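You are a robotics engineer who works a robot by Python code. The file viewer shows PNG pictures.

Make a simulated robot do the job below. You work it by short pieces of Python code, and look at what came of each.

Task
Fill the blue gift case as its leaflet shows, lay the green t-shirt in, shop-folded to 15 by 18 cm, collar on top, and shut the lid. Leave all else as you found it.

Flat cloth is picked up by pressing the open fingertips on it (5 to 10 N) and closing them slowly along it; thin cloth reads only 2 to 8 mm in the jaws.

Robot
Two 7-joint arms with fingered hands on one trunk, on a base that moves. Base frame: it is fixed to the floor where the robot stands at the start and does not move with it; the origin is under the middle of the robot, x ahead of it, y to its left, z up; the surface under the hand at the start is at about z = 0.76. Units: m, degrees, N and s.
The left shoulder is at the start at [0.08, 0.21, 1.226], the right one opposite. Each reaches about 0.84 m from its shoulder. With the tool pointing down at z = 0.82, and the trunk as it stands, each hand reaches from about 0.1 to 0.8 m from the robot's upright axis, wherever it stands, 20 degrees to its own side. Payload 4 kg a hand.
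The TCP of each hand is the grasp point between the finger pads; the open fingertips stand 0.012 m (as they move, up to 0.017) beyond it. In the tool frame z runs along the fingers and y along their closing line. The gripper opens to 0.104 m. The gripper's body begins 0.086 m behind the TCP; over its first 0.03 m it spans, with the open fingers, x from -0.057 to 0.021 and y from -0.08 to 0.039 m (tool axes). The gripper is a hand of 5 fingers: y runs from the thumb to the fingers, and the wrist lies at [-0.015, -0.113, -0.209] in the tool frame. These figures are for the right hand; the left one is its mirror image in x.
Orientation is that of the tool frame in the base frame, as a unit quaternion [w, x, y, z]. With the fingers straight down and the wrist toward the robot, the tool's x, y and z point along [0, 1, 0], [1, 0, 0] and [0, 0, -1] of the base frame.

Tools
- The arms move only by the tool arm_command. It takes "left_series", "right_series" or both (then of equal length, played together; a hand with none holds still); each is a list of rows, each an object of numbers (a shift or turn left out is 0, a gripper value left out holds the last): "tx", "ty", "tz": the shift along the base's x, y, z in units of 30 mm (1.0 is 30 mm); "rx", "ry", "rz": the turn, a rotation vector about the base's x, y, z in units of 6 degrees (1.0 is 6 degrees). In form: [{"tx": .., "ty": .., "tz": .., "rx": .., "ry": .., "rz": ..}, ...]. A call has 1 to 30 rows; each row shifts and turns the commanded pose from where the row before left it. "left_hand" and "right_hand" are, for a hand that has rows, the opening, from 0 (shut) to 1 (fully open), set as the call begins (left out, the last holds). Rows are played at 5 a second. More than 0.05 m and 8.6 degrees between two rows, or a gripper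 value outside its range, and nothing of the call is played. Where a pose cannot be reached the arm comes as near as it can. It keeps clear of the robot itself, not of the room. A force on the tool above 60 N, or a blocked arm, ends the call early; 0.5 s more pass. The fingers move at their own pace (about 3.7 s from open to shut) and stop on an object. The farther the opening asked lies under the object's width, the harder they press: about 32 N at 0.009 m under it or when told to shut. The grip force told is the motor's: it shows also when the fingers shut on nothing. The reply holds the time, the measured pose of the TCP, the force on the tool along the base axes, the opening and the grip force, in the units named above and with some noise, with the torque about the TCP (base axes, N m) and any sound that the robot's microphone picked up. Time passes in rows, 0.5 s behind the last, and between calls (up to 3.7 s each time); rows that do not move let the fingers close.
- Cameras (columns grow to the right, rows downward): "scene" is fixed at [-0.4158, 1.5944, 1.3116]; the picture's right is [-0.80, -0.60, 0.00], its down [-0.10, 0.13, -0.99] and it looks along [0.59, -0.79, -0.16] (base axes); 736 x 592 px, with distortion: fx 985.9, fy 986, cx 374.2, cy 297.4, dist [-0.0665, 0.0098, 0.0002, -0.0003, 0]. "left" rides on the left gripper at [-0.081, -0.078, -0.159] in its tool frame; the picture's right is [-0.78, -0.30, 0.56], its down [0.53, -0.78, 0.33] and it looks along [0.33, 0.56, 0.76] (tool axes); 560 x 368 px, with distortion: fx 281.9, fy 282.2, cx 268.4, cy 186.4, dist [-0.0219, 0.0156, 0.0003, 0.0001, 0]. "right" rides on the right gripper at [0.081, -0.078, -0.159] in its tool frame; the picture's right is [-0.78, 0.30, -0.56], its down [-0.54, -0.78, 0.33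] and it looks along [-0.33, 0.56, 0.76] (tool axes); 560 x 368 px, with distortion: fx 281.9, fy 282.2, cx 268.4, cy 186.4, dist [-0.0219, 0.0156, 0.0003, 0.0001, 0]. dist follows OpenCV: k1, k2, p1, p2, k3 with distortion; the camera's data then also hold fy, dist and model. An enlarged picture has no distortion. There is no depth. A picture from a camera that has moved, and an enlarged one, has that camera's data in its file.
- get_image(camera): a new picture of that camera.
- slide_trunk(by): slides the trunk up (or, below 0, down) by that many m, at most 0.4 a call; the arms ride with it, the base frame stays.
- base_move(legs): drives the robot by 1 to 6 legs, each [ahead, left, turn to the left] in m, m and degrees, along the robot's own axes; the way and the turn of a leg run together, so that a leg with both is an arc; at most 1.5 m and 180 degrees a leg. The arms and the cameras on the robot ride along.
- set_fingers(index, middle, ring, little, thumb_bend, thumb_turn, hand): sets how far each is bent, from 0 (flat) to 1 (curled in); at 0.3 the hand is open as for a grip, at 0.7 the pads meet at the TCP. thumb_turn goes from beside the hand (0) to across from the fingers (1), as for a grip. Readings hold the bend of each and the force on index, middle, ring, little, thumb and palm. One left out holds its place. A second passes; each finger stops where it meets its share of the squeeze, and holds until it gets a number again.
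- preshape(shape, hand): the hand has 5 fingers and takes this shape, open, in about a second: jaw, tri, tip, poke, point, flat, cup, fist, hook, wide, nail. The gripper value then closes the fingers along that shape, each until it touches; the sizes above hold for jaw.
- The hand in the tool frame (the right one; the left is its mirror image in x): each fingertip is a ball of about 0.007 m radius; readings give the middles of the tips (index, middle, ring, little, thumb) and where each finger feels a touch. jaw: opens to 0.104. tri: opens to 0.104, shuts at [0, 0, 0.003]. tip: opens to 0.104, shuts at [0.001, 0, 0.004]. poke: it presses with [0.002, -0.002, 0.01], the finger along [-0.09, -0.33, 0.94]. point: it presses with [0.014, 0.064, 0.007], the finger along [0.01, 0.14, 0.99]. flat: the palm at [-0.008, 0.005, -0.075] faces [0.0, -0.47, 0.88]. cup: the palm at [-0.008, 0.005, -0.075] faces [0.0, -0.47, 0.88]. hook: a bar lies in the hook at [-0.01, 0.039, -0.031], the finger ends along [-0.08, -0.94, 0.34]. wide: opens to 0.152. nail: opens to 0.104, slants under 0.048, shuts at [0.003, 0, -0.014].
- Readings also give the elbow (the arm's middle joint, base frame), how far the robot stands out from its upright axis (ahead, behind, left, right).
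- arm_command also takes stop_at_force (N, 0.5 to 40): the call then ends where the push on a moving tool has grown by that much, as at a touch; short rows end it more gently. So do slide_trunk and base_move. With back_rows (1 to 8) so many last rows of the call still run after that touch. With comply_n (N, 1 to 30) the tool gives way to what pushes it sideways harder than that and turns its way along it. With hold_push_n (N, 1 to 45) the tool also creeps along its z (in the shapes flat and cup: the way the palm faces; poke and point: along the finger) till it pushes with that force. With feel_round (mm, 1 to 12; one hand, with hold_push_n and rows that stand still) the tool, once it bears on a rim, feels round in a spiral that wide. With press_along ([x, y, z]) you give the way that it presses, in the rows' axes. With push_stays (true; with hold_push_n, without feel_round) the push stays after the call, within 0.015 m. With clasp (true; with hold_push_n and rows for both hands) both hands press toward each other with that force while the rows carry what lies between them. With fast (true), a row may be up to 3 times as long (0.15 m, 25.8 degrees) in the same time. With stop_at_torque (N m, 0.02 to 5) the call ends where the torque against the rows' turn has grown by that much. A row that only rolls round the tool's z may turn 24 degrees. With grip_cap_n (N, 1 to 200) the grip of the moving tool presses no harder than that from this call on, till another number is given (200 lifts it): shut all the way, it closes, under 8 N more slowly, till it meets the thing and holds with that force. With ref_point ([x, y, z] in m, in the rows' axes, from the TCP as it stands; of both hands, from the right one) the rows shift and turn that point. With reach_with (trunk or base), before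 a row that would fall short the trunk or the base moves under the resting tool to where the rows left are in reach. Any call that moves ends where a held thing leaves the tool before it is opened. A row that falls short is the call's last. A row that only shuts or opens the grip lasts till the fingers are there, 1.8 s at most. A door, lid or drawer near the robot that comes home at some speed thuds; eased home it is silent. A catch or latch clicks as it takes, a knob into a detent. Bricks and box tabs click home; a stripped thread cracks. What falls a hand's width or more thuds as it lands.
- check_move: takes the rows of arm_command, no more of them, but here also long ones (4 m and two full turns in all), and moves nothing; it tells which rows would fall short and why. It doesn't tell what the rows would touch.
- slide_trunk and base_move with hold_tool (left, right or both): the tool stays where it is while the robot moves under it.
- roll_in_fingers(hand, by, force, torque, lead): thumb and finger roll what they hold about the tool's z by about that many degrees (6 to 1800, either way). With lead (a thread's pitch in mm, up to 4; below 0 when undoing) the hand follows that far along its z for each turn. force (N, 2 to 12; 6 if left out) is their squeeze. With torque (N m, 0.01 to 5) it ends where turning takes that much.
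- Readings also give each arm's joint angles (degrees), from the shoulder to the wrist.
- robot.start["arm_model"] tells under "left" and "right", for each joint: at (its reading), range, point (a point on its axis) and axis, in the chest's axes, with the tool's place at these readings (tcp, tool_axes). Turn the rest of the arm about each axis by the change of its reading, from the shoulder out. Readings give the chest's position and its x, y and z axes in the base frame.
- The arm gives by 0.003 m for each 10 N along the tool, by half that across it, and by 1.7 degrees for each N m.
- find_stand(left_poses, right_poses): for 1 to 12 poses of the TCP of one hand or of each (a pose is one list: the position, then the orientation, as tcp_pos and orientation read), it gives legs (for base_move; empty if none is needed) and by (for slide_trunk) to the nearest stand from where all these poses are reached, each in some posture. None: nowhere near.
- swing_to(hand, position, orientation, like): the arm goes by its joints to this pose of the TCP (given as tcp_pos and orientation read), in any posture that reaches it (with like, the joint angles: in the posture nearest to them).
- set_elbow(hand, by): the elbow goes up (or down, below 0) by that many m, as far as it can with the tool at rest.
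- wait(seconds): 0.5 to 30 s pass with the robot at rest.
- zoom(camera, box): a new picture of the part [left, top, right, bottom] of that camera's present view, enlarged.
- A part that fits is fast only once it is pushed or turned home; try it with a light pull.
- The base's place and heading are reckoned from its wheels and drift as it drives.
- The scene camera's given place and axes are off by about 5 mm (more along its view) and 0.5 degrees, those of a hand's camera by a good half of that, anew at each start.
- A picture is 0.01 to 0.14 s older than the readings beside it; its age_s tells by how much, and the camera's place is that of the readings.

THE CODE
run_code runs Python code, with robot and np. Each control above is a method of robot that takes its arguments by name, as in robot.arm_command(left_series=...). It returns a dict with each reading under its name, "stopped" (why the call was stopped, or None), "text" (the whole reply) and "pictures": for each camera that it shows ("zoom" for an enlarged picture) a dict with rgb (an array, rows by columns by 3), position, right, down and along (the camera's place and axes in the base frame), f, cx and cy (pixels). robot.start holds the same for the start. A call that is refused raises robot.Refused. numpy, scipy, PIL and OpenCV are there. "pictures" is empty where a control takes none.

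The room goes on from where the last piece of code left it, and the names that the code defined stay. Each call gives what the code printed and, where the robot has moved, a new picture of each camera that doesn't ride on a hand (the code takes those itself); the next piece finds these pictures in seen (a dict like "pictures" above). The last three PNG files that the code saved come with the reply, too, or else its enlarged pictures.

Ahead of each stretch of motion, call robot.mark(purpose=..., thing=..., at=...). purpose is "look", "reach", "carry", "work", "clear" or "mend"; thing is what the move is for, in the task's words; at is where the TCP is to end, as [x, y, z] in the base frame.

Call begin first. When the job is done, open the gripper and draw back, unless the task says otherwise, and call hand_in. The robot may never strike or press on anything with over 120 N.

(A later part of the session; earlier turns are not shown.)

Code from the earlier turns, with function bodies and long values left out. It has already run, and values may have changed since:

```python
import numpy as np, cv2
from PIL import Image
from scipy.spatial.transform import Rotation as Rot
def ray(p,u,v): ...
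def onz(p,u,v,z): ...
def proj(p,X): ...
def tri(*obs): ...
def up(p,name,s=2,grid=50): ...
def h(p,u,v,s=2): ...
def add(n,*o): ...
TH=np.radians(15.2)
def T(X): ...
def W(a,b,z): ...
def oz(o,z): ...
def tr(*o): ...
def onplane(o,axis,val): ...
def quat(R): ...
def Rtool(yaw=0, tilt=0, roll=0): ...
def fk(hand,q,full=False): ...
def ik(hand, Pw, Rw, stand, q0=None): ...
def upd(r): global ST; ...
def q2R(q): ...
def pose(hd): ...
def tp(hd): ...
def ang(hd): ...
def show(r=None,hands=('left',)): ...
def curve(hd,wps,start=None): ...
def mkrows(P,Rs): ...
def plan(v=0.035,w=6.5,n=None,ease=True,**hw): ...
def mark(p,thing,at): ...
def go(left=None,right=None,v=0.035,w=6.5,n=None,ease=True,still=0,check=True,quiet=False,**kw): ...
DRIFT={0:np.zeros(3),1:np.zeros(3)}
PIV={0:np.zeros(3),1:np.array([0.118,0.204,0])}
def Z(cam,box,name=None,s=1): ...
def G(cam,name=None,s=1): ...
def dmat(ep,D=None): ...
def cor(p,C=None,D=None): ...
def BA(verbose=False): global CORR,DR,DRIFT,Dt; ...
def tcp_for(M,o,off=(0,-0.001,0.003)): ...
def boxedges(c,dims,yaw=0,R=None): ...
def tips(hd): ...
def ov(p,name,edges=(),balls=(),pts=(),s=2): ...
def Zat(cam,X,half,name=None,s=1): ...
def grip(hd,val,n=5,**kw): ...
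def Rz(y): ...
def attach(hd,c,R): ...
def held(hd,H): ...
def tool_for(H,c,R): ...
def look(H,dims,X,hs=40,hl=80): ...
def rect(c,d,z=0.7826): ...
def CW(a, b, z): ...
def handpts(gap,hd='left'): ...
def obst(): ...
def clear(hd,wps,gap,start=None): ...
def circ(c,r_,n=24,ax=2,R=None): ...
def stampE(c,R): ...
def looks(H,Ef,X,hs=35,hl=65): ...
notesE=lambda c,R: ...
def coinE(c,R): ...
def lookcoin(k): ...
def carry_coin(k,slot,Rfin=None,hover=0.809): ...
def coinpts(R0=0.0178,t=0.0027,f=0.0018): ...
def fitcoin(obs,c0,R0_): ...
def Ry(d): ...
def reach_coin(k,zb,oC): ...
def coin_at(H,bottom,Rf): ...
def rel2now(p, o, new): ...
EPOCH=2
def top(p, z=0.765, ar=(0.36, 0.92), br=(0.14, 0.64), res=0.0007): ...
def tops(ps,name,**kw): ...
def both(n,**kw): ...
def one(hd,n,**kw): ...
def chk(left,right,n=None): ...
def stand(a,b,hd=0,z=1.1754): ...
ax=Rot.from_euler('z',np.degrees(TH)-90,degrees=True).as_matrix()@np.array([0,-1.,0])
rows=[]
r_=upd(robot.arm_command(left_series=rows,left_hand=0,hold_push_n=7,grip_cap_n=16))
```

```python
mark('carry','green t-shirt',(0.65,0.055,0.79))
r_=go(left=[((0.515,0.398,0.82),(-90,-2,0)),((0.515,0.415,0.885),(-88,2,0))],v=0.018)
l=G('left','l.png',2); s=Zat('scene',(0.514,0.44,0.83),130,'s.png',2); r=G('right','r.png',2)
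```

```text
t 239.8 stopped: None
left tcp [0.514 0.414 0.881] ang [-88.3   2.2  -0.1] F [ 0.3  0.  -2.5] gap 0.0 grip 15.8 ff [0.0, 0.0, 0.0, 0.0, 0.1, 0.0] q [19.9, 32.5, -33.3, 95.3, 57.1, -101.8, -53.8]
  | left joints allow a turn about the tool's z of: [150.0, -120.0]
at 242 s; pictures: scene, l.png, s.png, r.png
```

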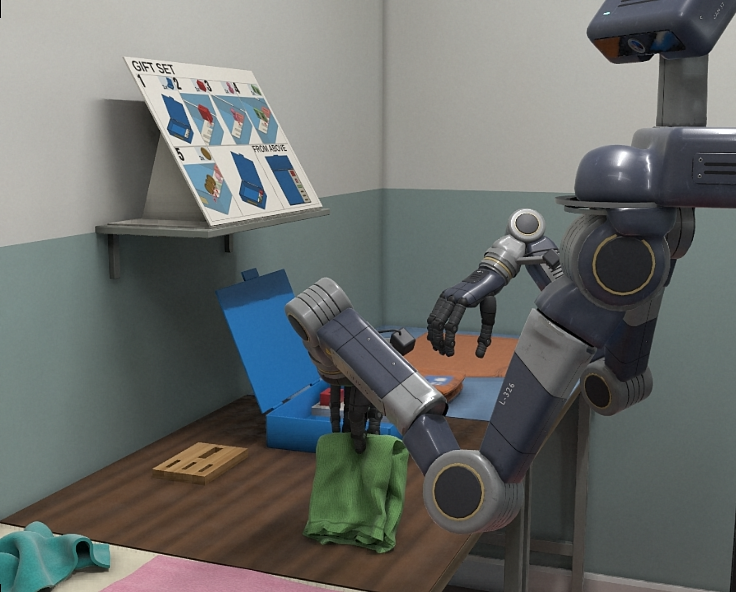

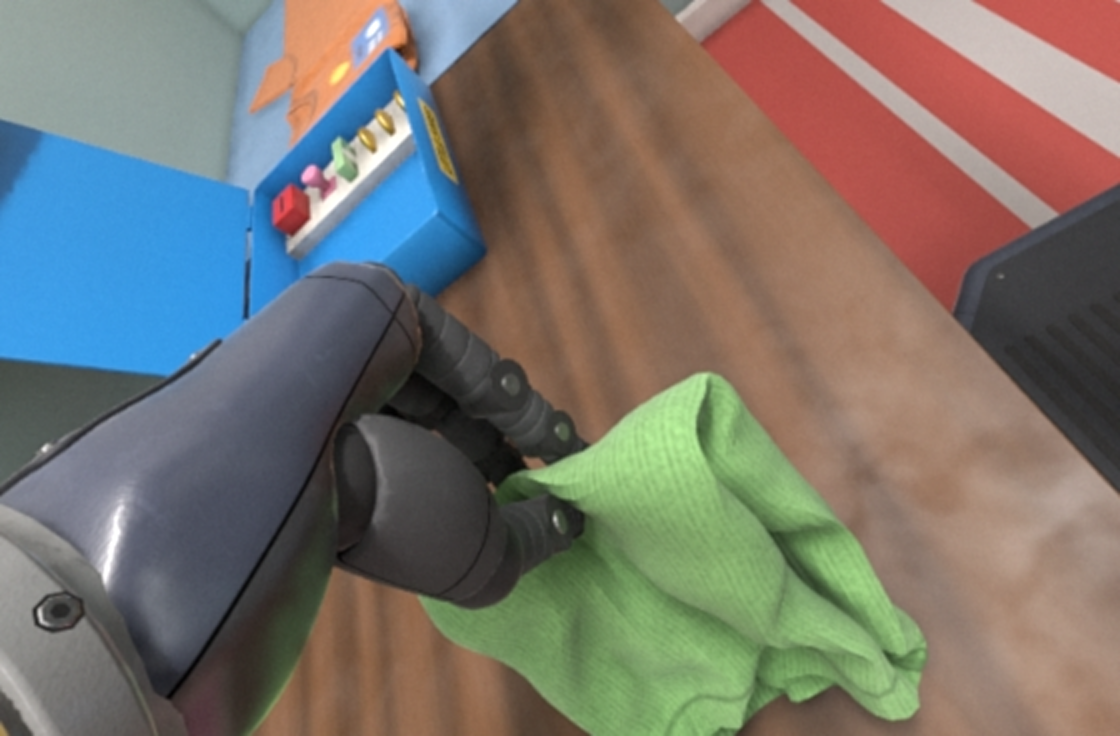

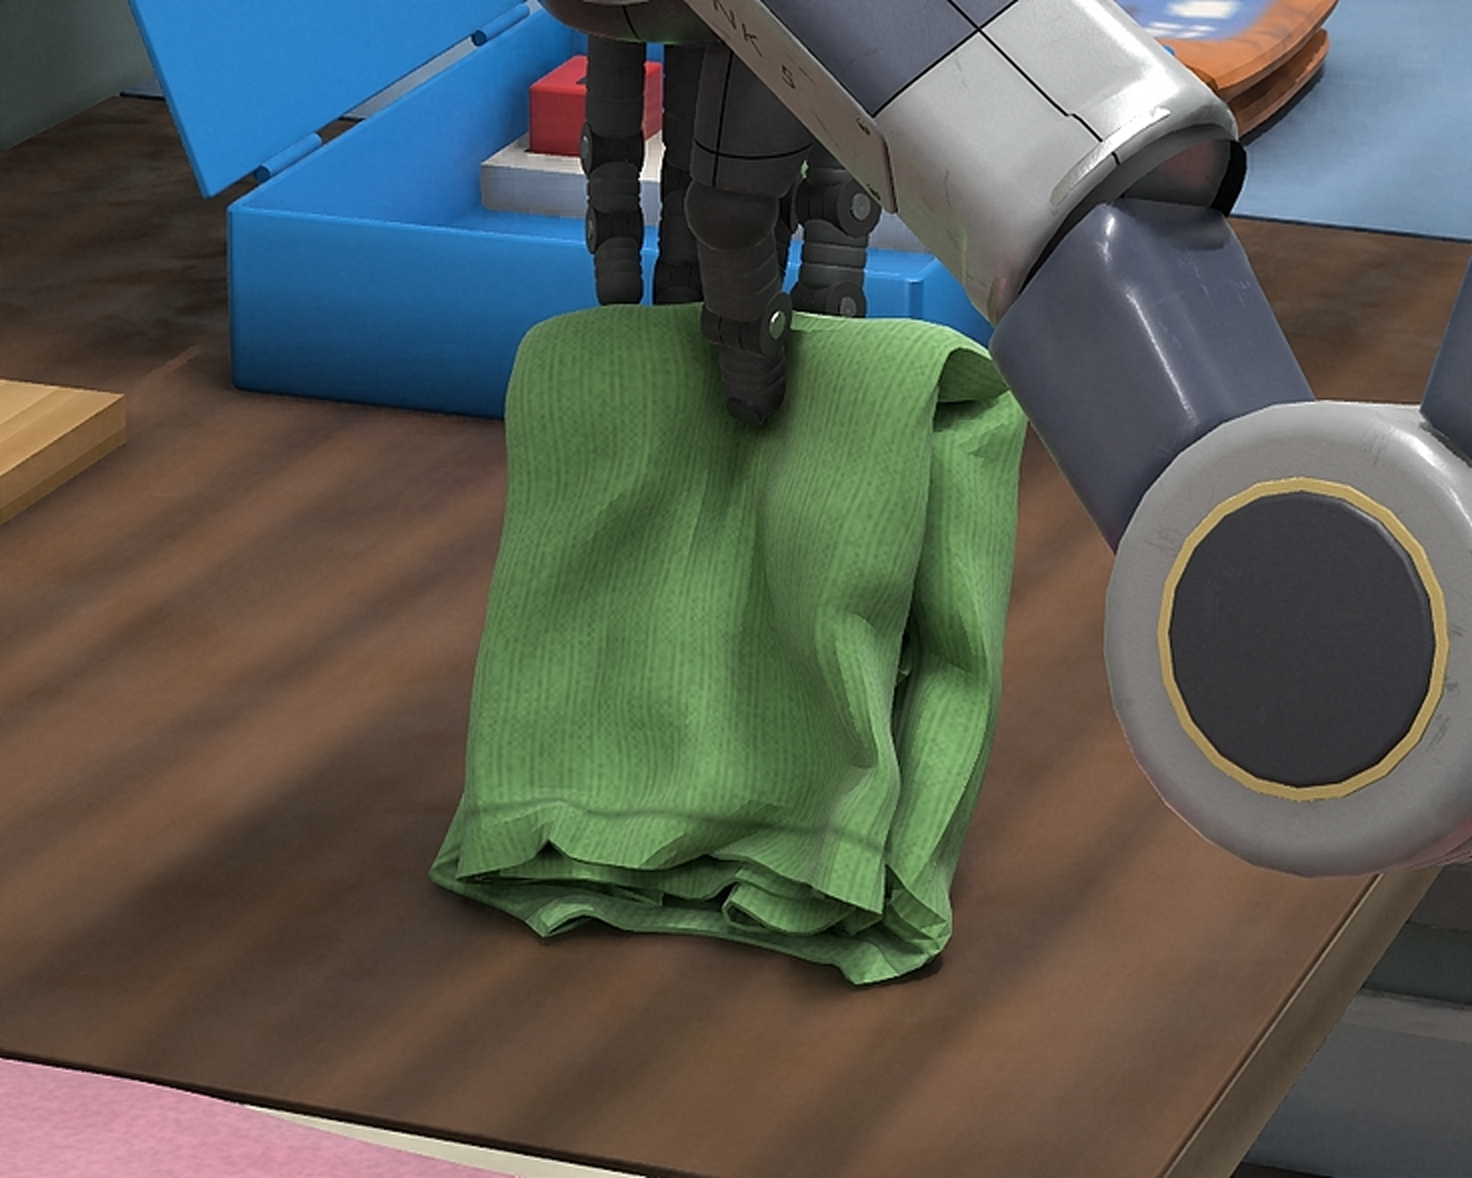

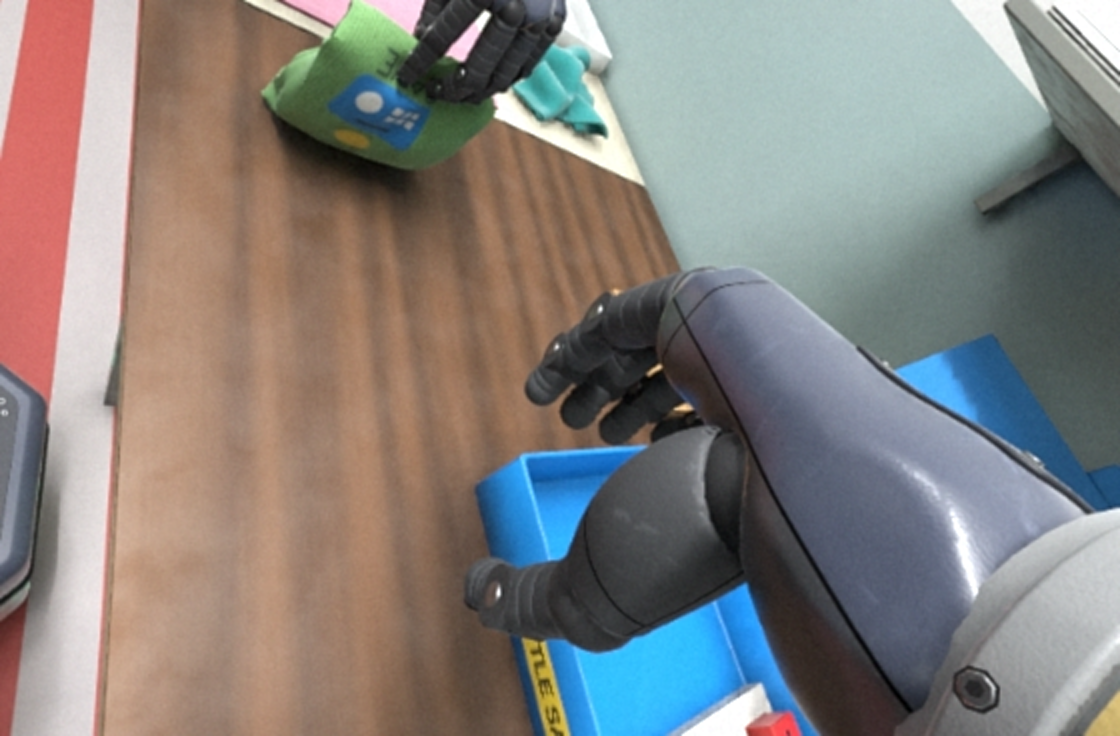

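```python
wp=[((0.517,0.43,0.945),(-84,5,0)),((0.58,0.38,0.99),(-45,12,0)),((0.68,0.30,1.0),(2,15,0))]
print(clear('left',wp,0.0))
r_=go(left=wp,v=0.02,w=5.5)
l=G('left','l.png',2); s=Zat('scene',(0.68,0.30,0.92),130,'s.png',2); r=G('right','r.png',2)
```

```text
{'lid': (0.209, 1.0, 0), 'shelf': (0.119, 1.0, 7), 'wall': (0.3, 1.0, 22), 'rim': (0.214, 1.0, 4)}
t 250.4 stopped: None
left tcp [0.68  0.3   0.999] ang [ 2.4 15.2 -0.3] F [ 0.5 -0.  -1.2] gap 0.0 grip 15.6 ff [0.0, 0.1, 0.0, 0.1, 0.1, 0.0] q [-15.4, 55.1, -33.6, 79.2, -9.2, -90.3, 45.4]
  | left joints allow a turn about the tool's z of: [140.0, -90.0]
at 252 s; pictures: scene, l.png, s.png, r.png
```

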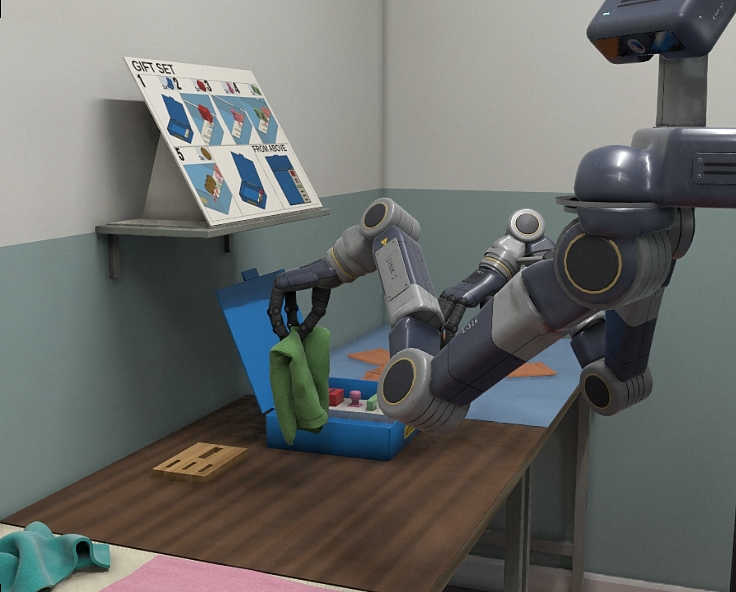

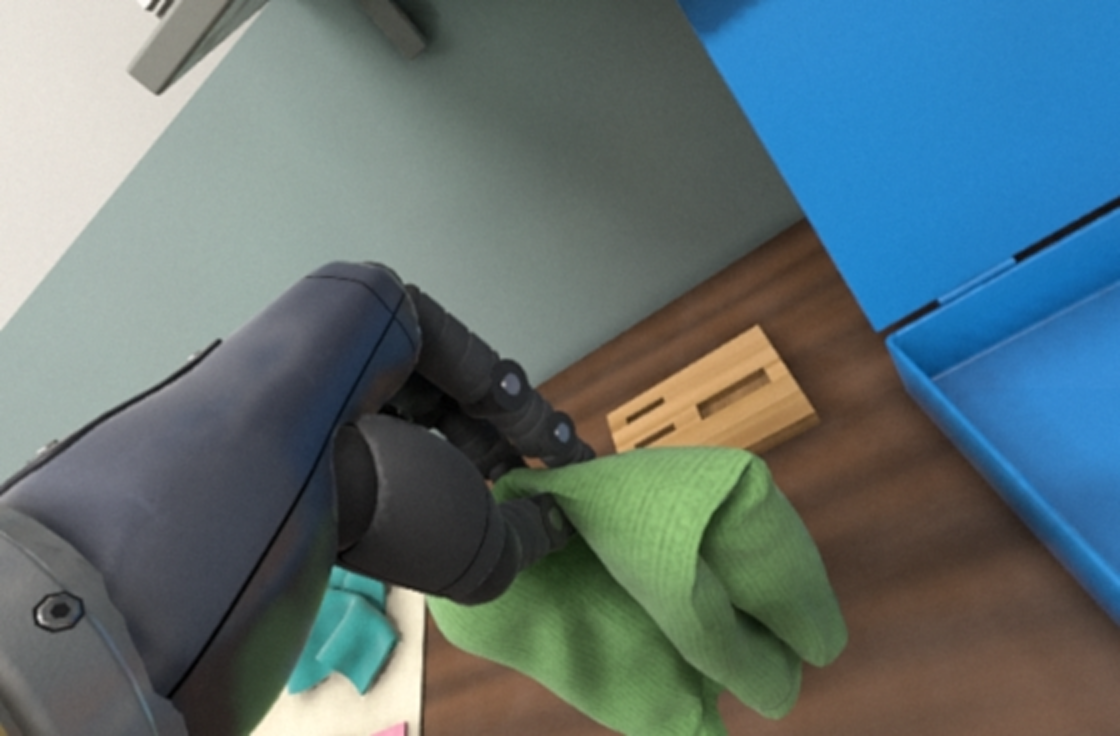

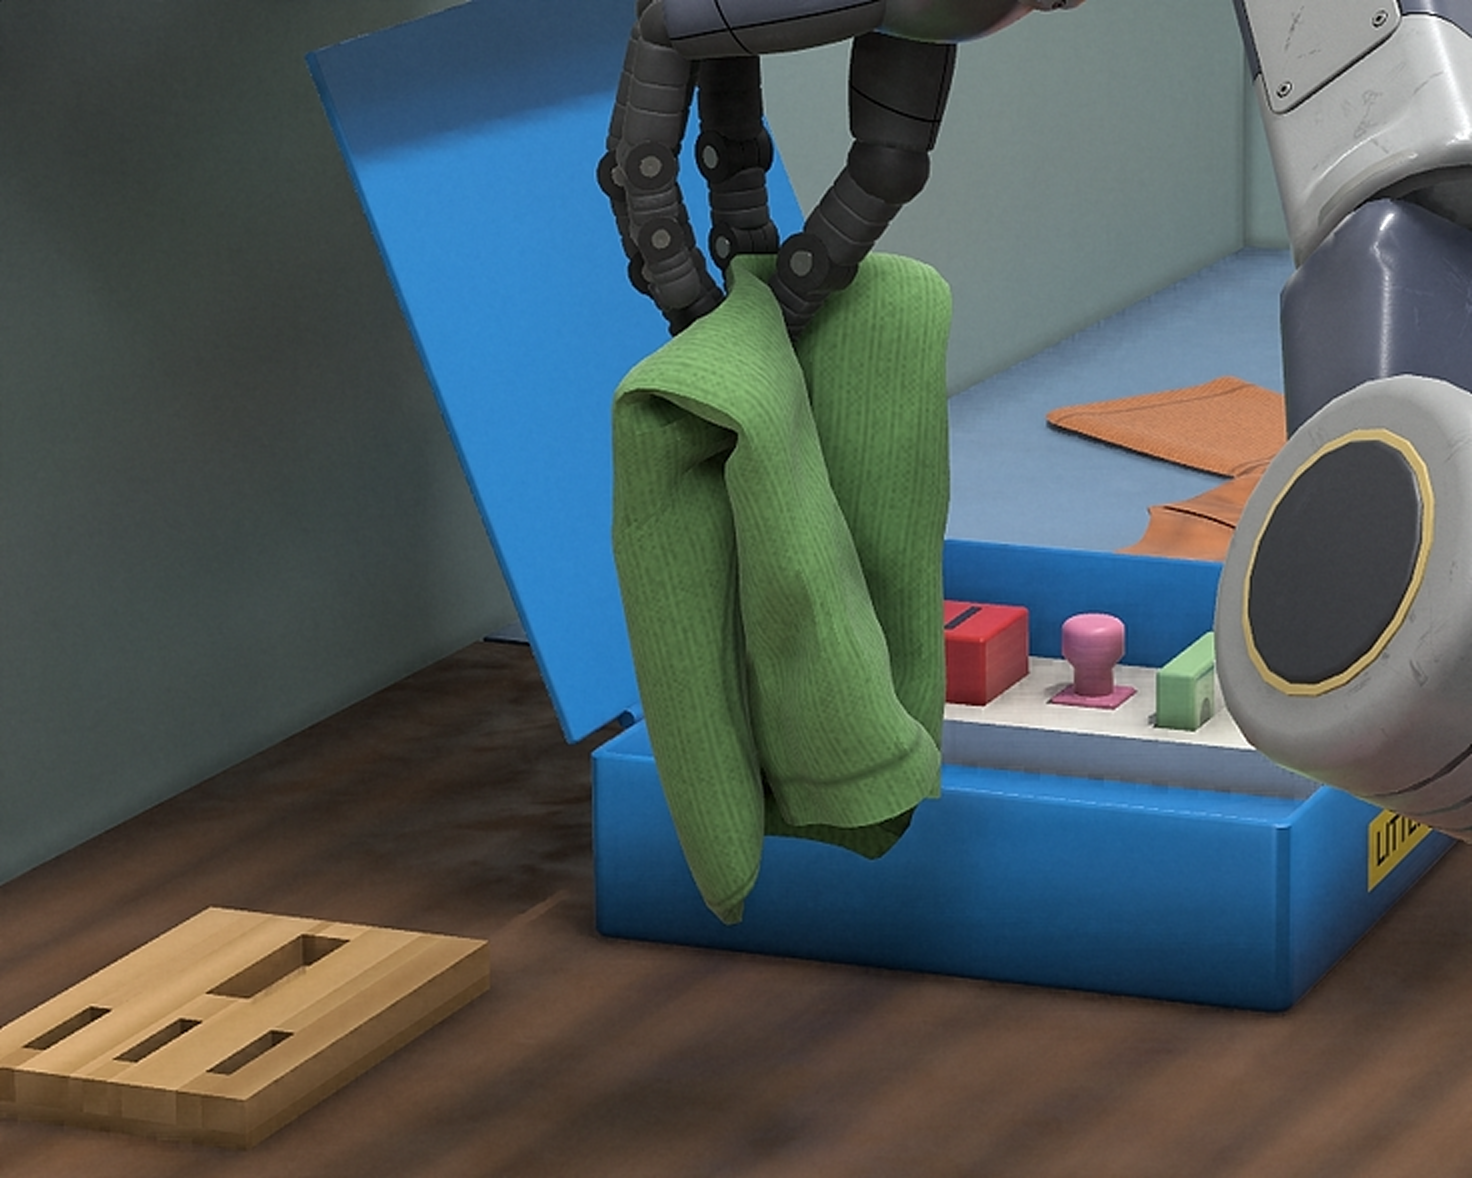

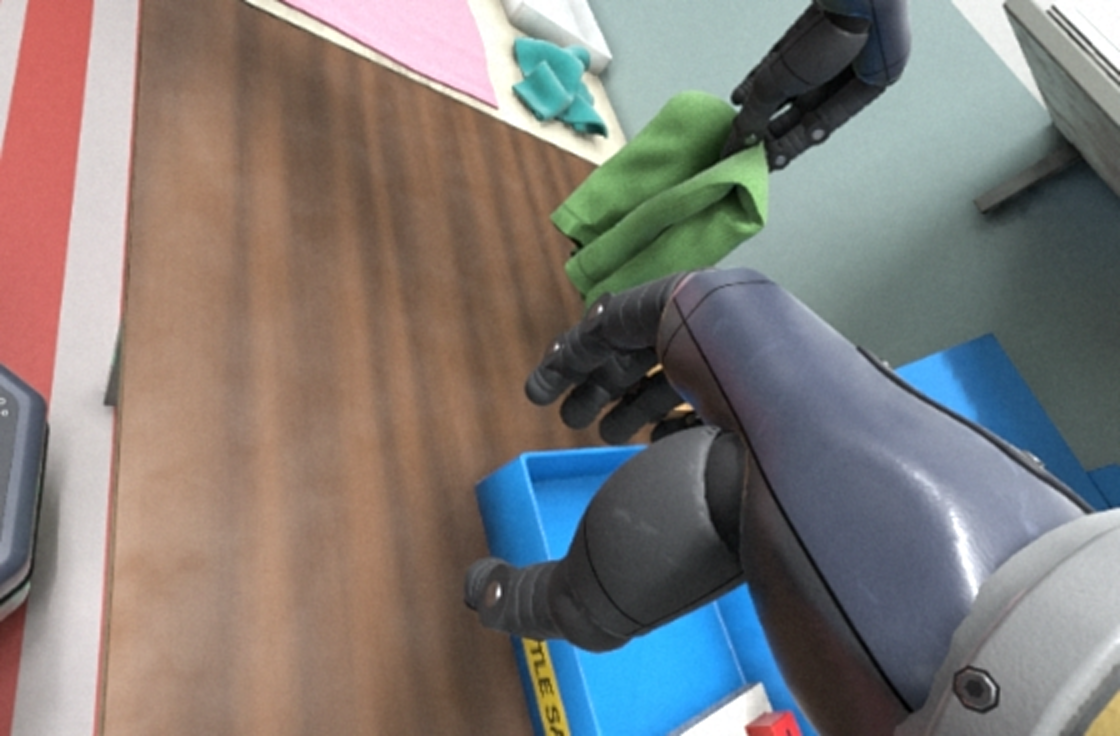

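```python
for nm,uv,bs in [('collarL',(735,922),(0.33,0.35,0.37)),('collarR',(877,858),(0.25,0.27)),('hemL',(800,826),(0.34,0.36)),('hemL2',(938,797),(0.31,0.34)),('farL',(614,520),(0.36,0.37))]:
    print(nm,[onplane(h(s,*uv),1,b) for b in bs])
print(EPOCH,DRIFT,PIV)
rz=Z('right',[250,30,420,170],'rz.png',1)
```

```text
collarL [array([0.669, 0.33 , 0.834]), array([0.659, 0.35 , 0.841]), array([0.649, 0.37 , 0.848])]
collarR [array([0.663, 0.25 , 0.83 ]), array([0.653, 0.27 , 0.836])]
hemL [array([0.644, 0.34 , 0.867]), array([0.634, 0.36 , 0.874])]
hemL2 [array([0.616, 0.31 , 0.87 ]), array([0.603, 0.34 , 0.879])]
farL [array([0.688, 0.36 , 0.953]), array([0.683, 0.37 , 0.956])]
2 {0: array([0., 0., 0.]), 1: array([ 0.   ,  0.001, -0.002]), 2: array([ 0.   ,  0.002, -0.005])} {0: array([0., 0., 0.]), 1: array([0.118, 0.204, 0.   ]), 2: array([-0.014,  0.366,  0.   ])}
at 252 s; pictures: rz.png
```

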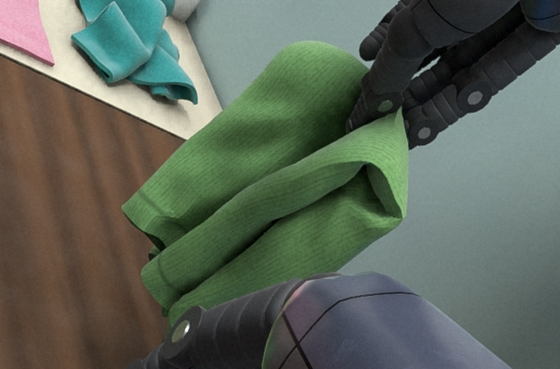

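```python
s2=Zat('scene',(0.64,0.30,1.05),90,'s.png',2)
Pl,Rl=pose('left')
print(Pl,Rl)
def totool(X,hd='left'):
    P,R=pose(hd); return R.T@(W(*X)-P)
for nm,uv in [('IP',(803,262)),('IPout',(850,285)),('MCPout',(925,190)),('MCPc',(893,170)),('baseout',(952,45)),('tipout',(800,335))]:
    X=onplane(h(s,*uv),1,0.30); print(nm,X,totool(X))
```

```text
[0.578 0.467 0.999] [[-0.301  0.92   0.251]
 [ 0.954  0.292  0.074]
 [-0.006  0.262 -0.965]]
IP [0.66  0.3   1.014] [ 0.001 -0.016 -0.02 ]
IPout [0.646 0.3   1.009] [ 0.002 -0.031 -0.018]
MCPout [0.623 0.3   1.037] [ 0.003 -0.046 -0.051]
MCPc [0.632 0.3   1.042] [ 0.002 -0.035 -0.053]
baseout [0.614 0.3   1.077] [ 0.003 -0.043 -0.092]
tipout [0.661 0.3   0.994] [ 0.001 -0.02   0.   ]
at 252 s; pictures: s.png
```

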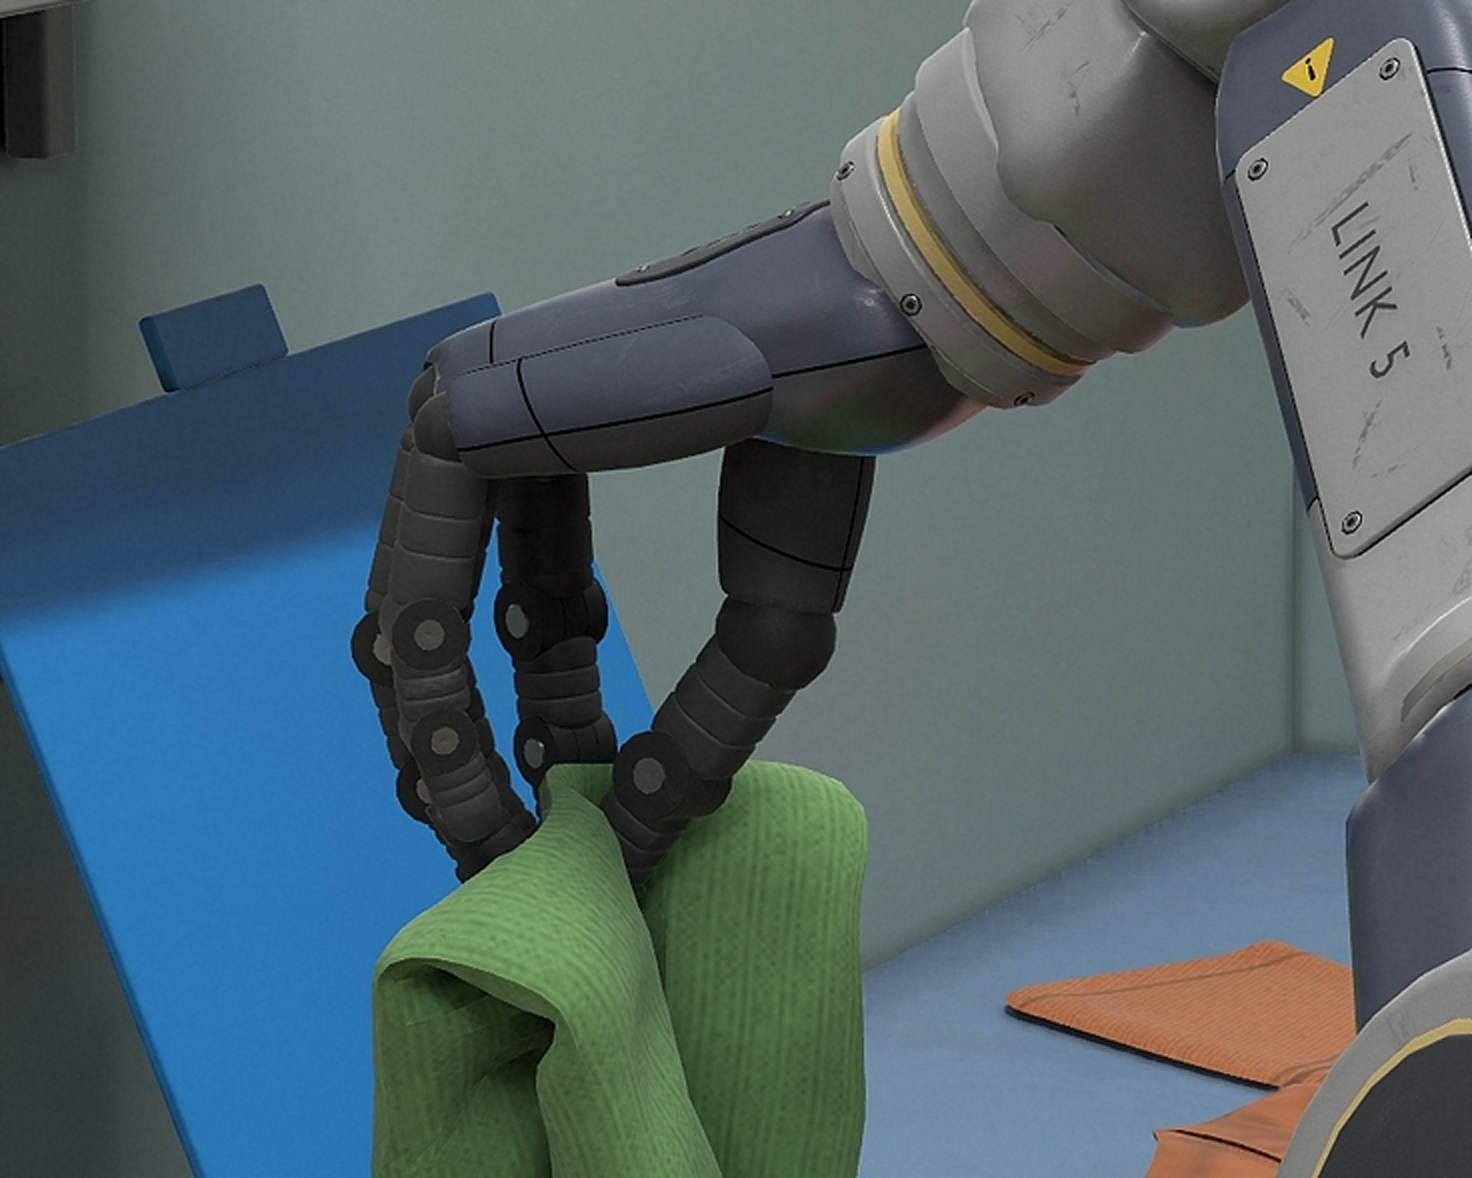

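```python
r_=go(left=[((0.735,0.297,1.024),(2,27,0))],v=0.02,w=4)
r_=upd(robot.base_move(legs=[[0.008,-0.237,0.0]]))
x,y,hd_=r_['robot x, y, heading']; print(x,y,hd_)
EPOCH=3; DRIFT[3]=DRIFT[2].copy(); PIV[3]=np.array([x,y,0]); 
# keep the same rigid correction as in epoch 2
R2,t2=dmat(2); R3,t3=dmat(3); DRIFT[3][:2]+=(t2-t3)[:2]; DR,Dt=dmat(3)
show(r_,('left','right'))
l=G('left','l.png',2); s=Zat('scene',(0.72,0.06,0.90),120,'s.png',2); r=G('right','r.png',2)
```

```text
t 253.5 stopped: None
left tcp [0.735 0.297 1.024] ang [ 2.  26.8  0.2] F [ 0.2 -0.9 -1.4] gap 0.0 grip 15.8 ff [0.1, 0.0, 0.0, 0.0, 0.1, 0.0] q [-14.4, 57.2, -35.8, 73.0, -15.9, -77.8, 48.0]
  | left joints allow a turn about the tool's z of: [130.0, -80.0]
0.0525 0.1319 15.5
t 255.9 stopped: None
left tcp [0.742 0.054 1.024] ang [ 2.1 26.9  0.3] F [ 0.9  0.7 -1. ] gap 0.0 grip 16.4 ff [0.0, 0.0, 0.0, 0.0, 0.0, 0.0] q [-14.4, 57.2, -35.8, 73.0, -15.9, -77.9, 48.0]
right tcp [ 0.468 -0.146  0.95 ] ang [58.  10.2 -0.1] F [ 0.7 -0.9 -0.1] gap 0.0575 grip 0.0 ff [0.0, 0.0, 0.0, 0.1, 0.0, 0.0] q [59.3, 28.4, -25.4, 113.0, 71.0, -115.2, -47.7]
at 258 s; pictures: scene, l.png, s.png, r.png
```

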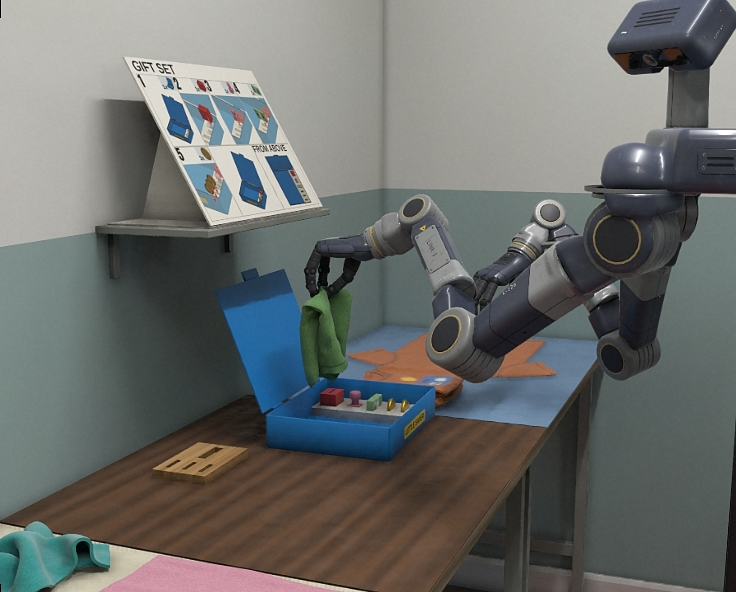

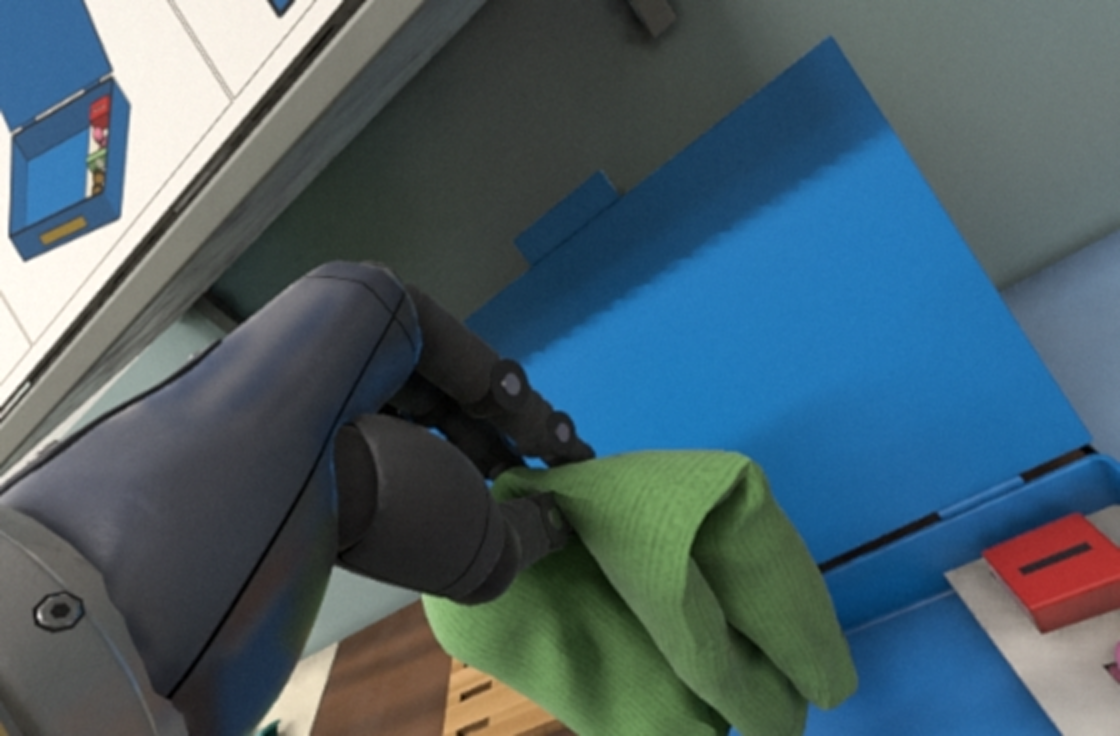

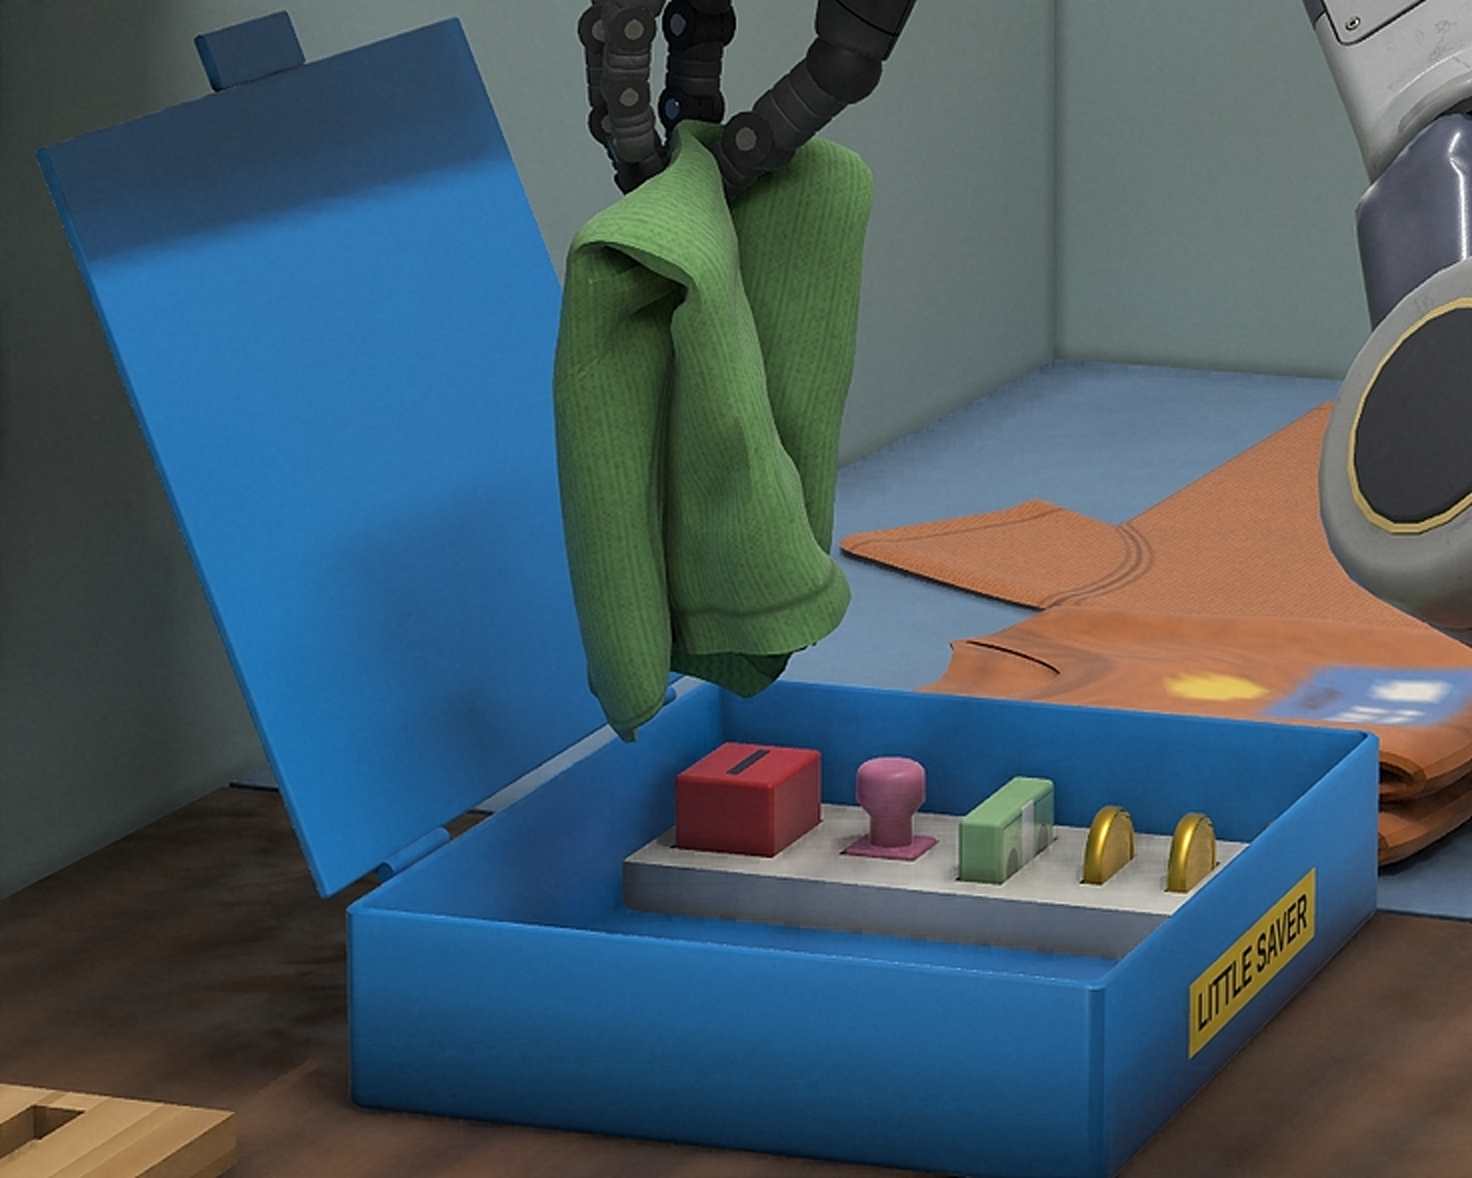

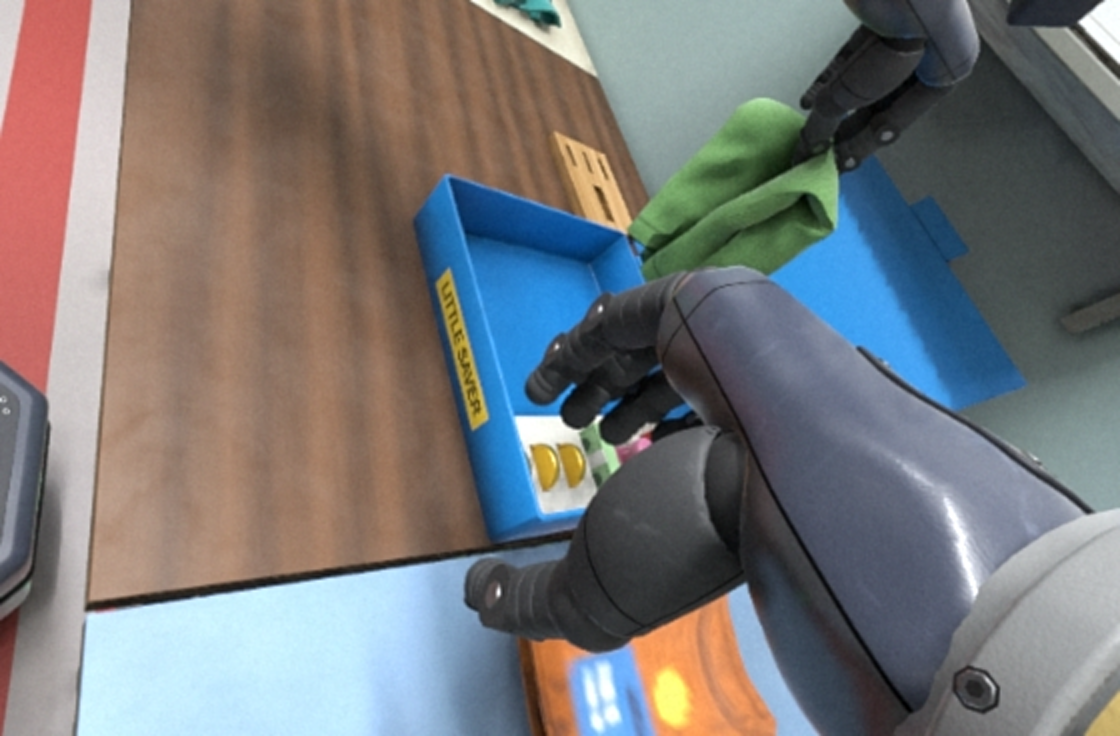

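```python
def lidpt(d,b,phi=111.5,t=0): # d along the lid from the hinge, t off its middle plane to the outside
    p=np.radians(phi); return CW(0.816-d*np.cos(p)+t*np.sin(p),b,0.826+d*np.sin(p)+t*np.cos(p))
def casedraw(p,name,phi=111.5,sc=2,extra=[]):
    im=cv2.resize(p['rgb'],None,fx=sc,fy=sc,interpolation=cv2.INTER_CUBIC); q=cor(p)
    def pl(Xs,c):
        X=np.concatenate([np.linspace(Xs[i],Xs[i+1],25) for i in range(len(Xs)-1)]); X=np.array([W(*x) for x in X])
        ok=((X-q['position'])@q['along'])>0.03; uv=(proj(q,X)+.5)*sc-.5
        for (u,v),o in zip(uv,ok):
            if o and abs(u)<5000 and abs(v)<5000: cv2.circle(im,(int(round(u)),int(round(v))),1,c,-1)
    cs=[(0.582,-0.124),(0.814,-0.124),(0.814,0.166),(0.582,0.166),(0.582,-0.124)]
    pl([CW(a,b,0.822) for a,b in cs],(255,255,0)); pl([CW(a,b,0.7615) for a,b in cs],(255,0,0))
    pl([CW(0.585,-0.035,0.7826),CW(0.809,-0.035,0.7826)],(255,0,255))
    pl([lidpt(0,-0.124,phi),lidpt(0.23,-0.124,phi),lidpt(0.23,0.166,phi),lidpt(0,0.166,phi)],(255,255,255))
    for e in extra: pl(e,(0,255,255))
    Image.fromarray(im).save(name)
casedraw(l,'l.png'); casedraw(r,'r.png'); casedraw(s,'s.png')
for nm,uv,bs in [('collarL',(632,742),(0.09,0.11)),('collarR',(750,697),(0.0,0.02)),('hemL',(700,654),(0.10,0.12)),('hemL2',(850,600),(0.08,0.10)),('farL',(555,380),(0.11,0.12))]:
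    print(nm,[onplane(h(s,*uv),1,b) for b in bs])
```

```text
collarL [array([0.743, 0.09 , 0.859]), array([0.734, 0.11 , 0.865])]
collarR [array([0.745, 0.   , 0.851]), array([0.736, 0.02 , 0.857])]
hemL [array([0.716, 0.1  , 0.891]), array([0.707, 0.12 , 0.896])]
hemL2 [array([0.677, 0.08 , 0.906]), array([0.669, 0.1  , 0.911])]
farL [array([0.757, 0.11 , 0.971]), array([0.752, 0.12 , 0.973])]
at 258 s; pictures: l.png, r.png, s.png
```

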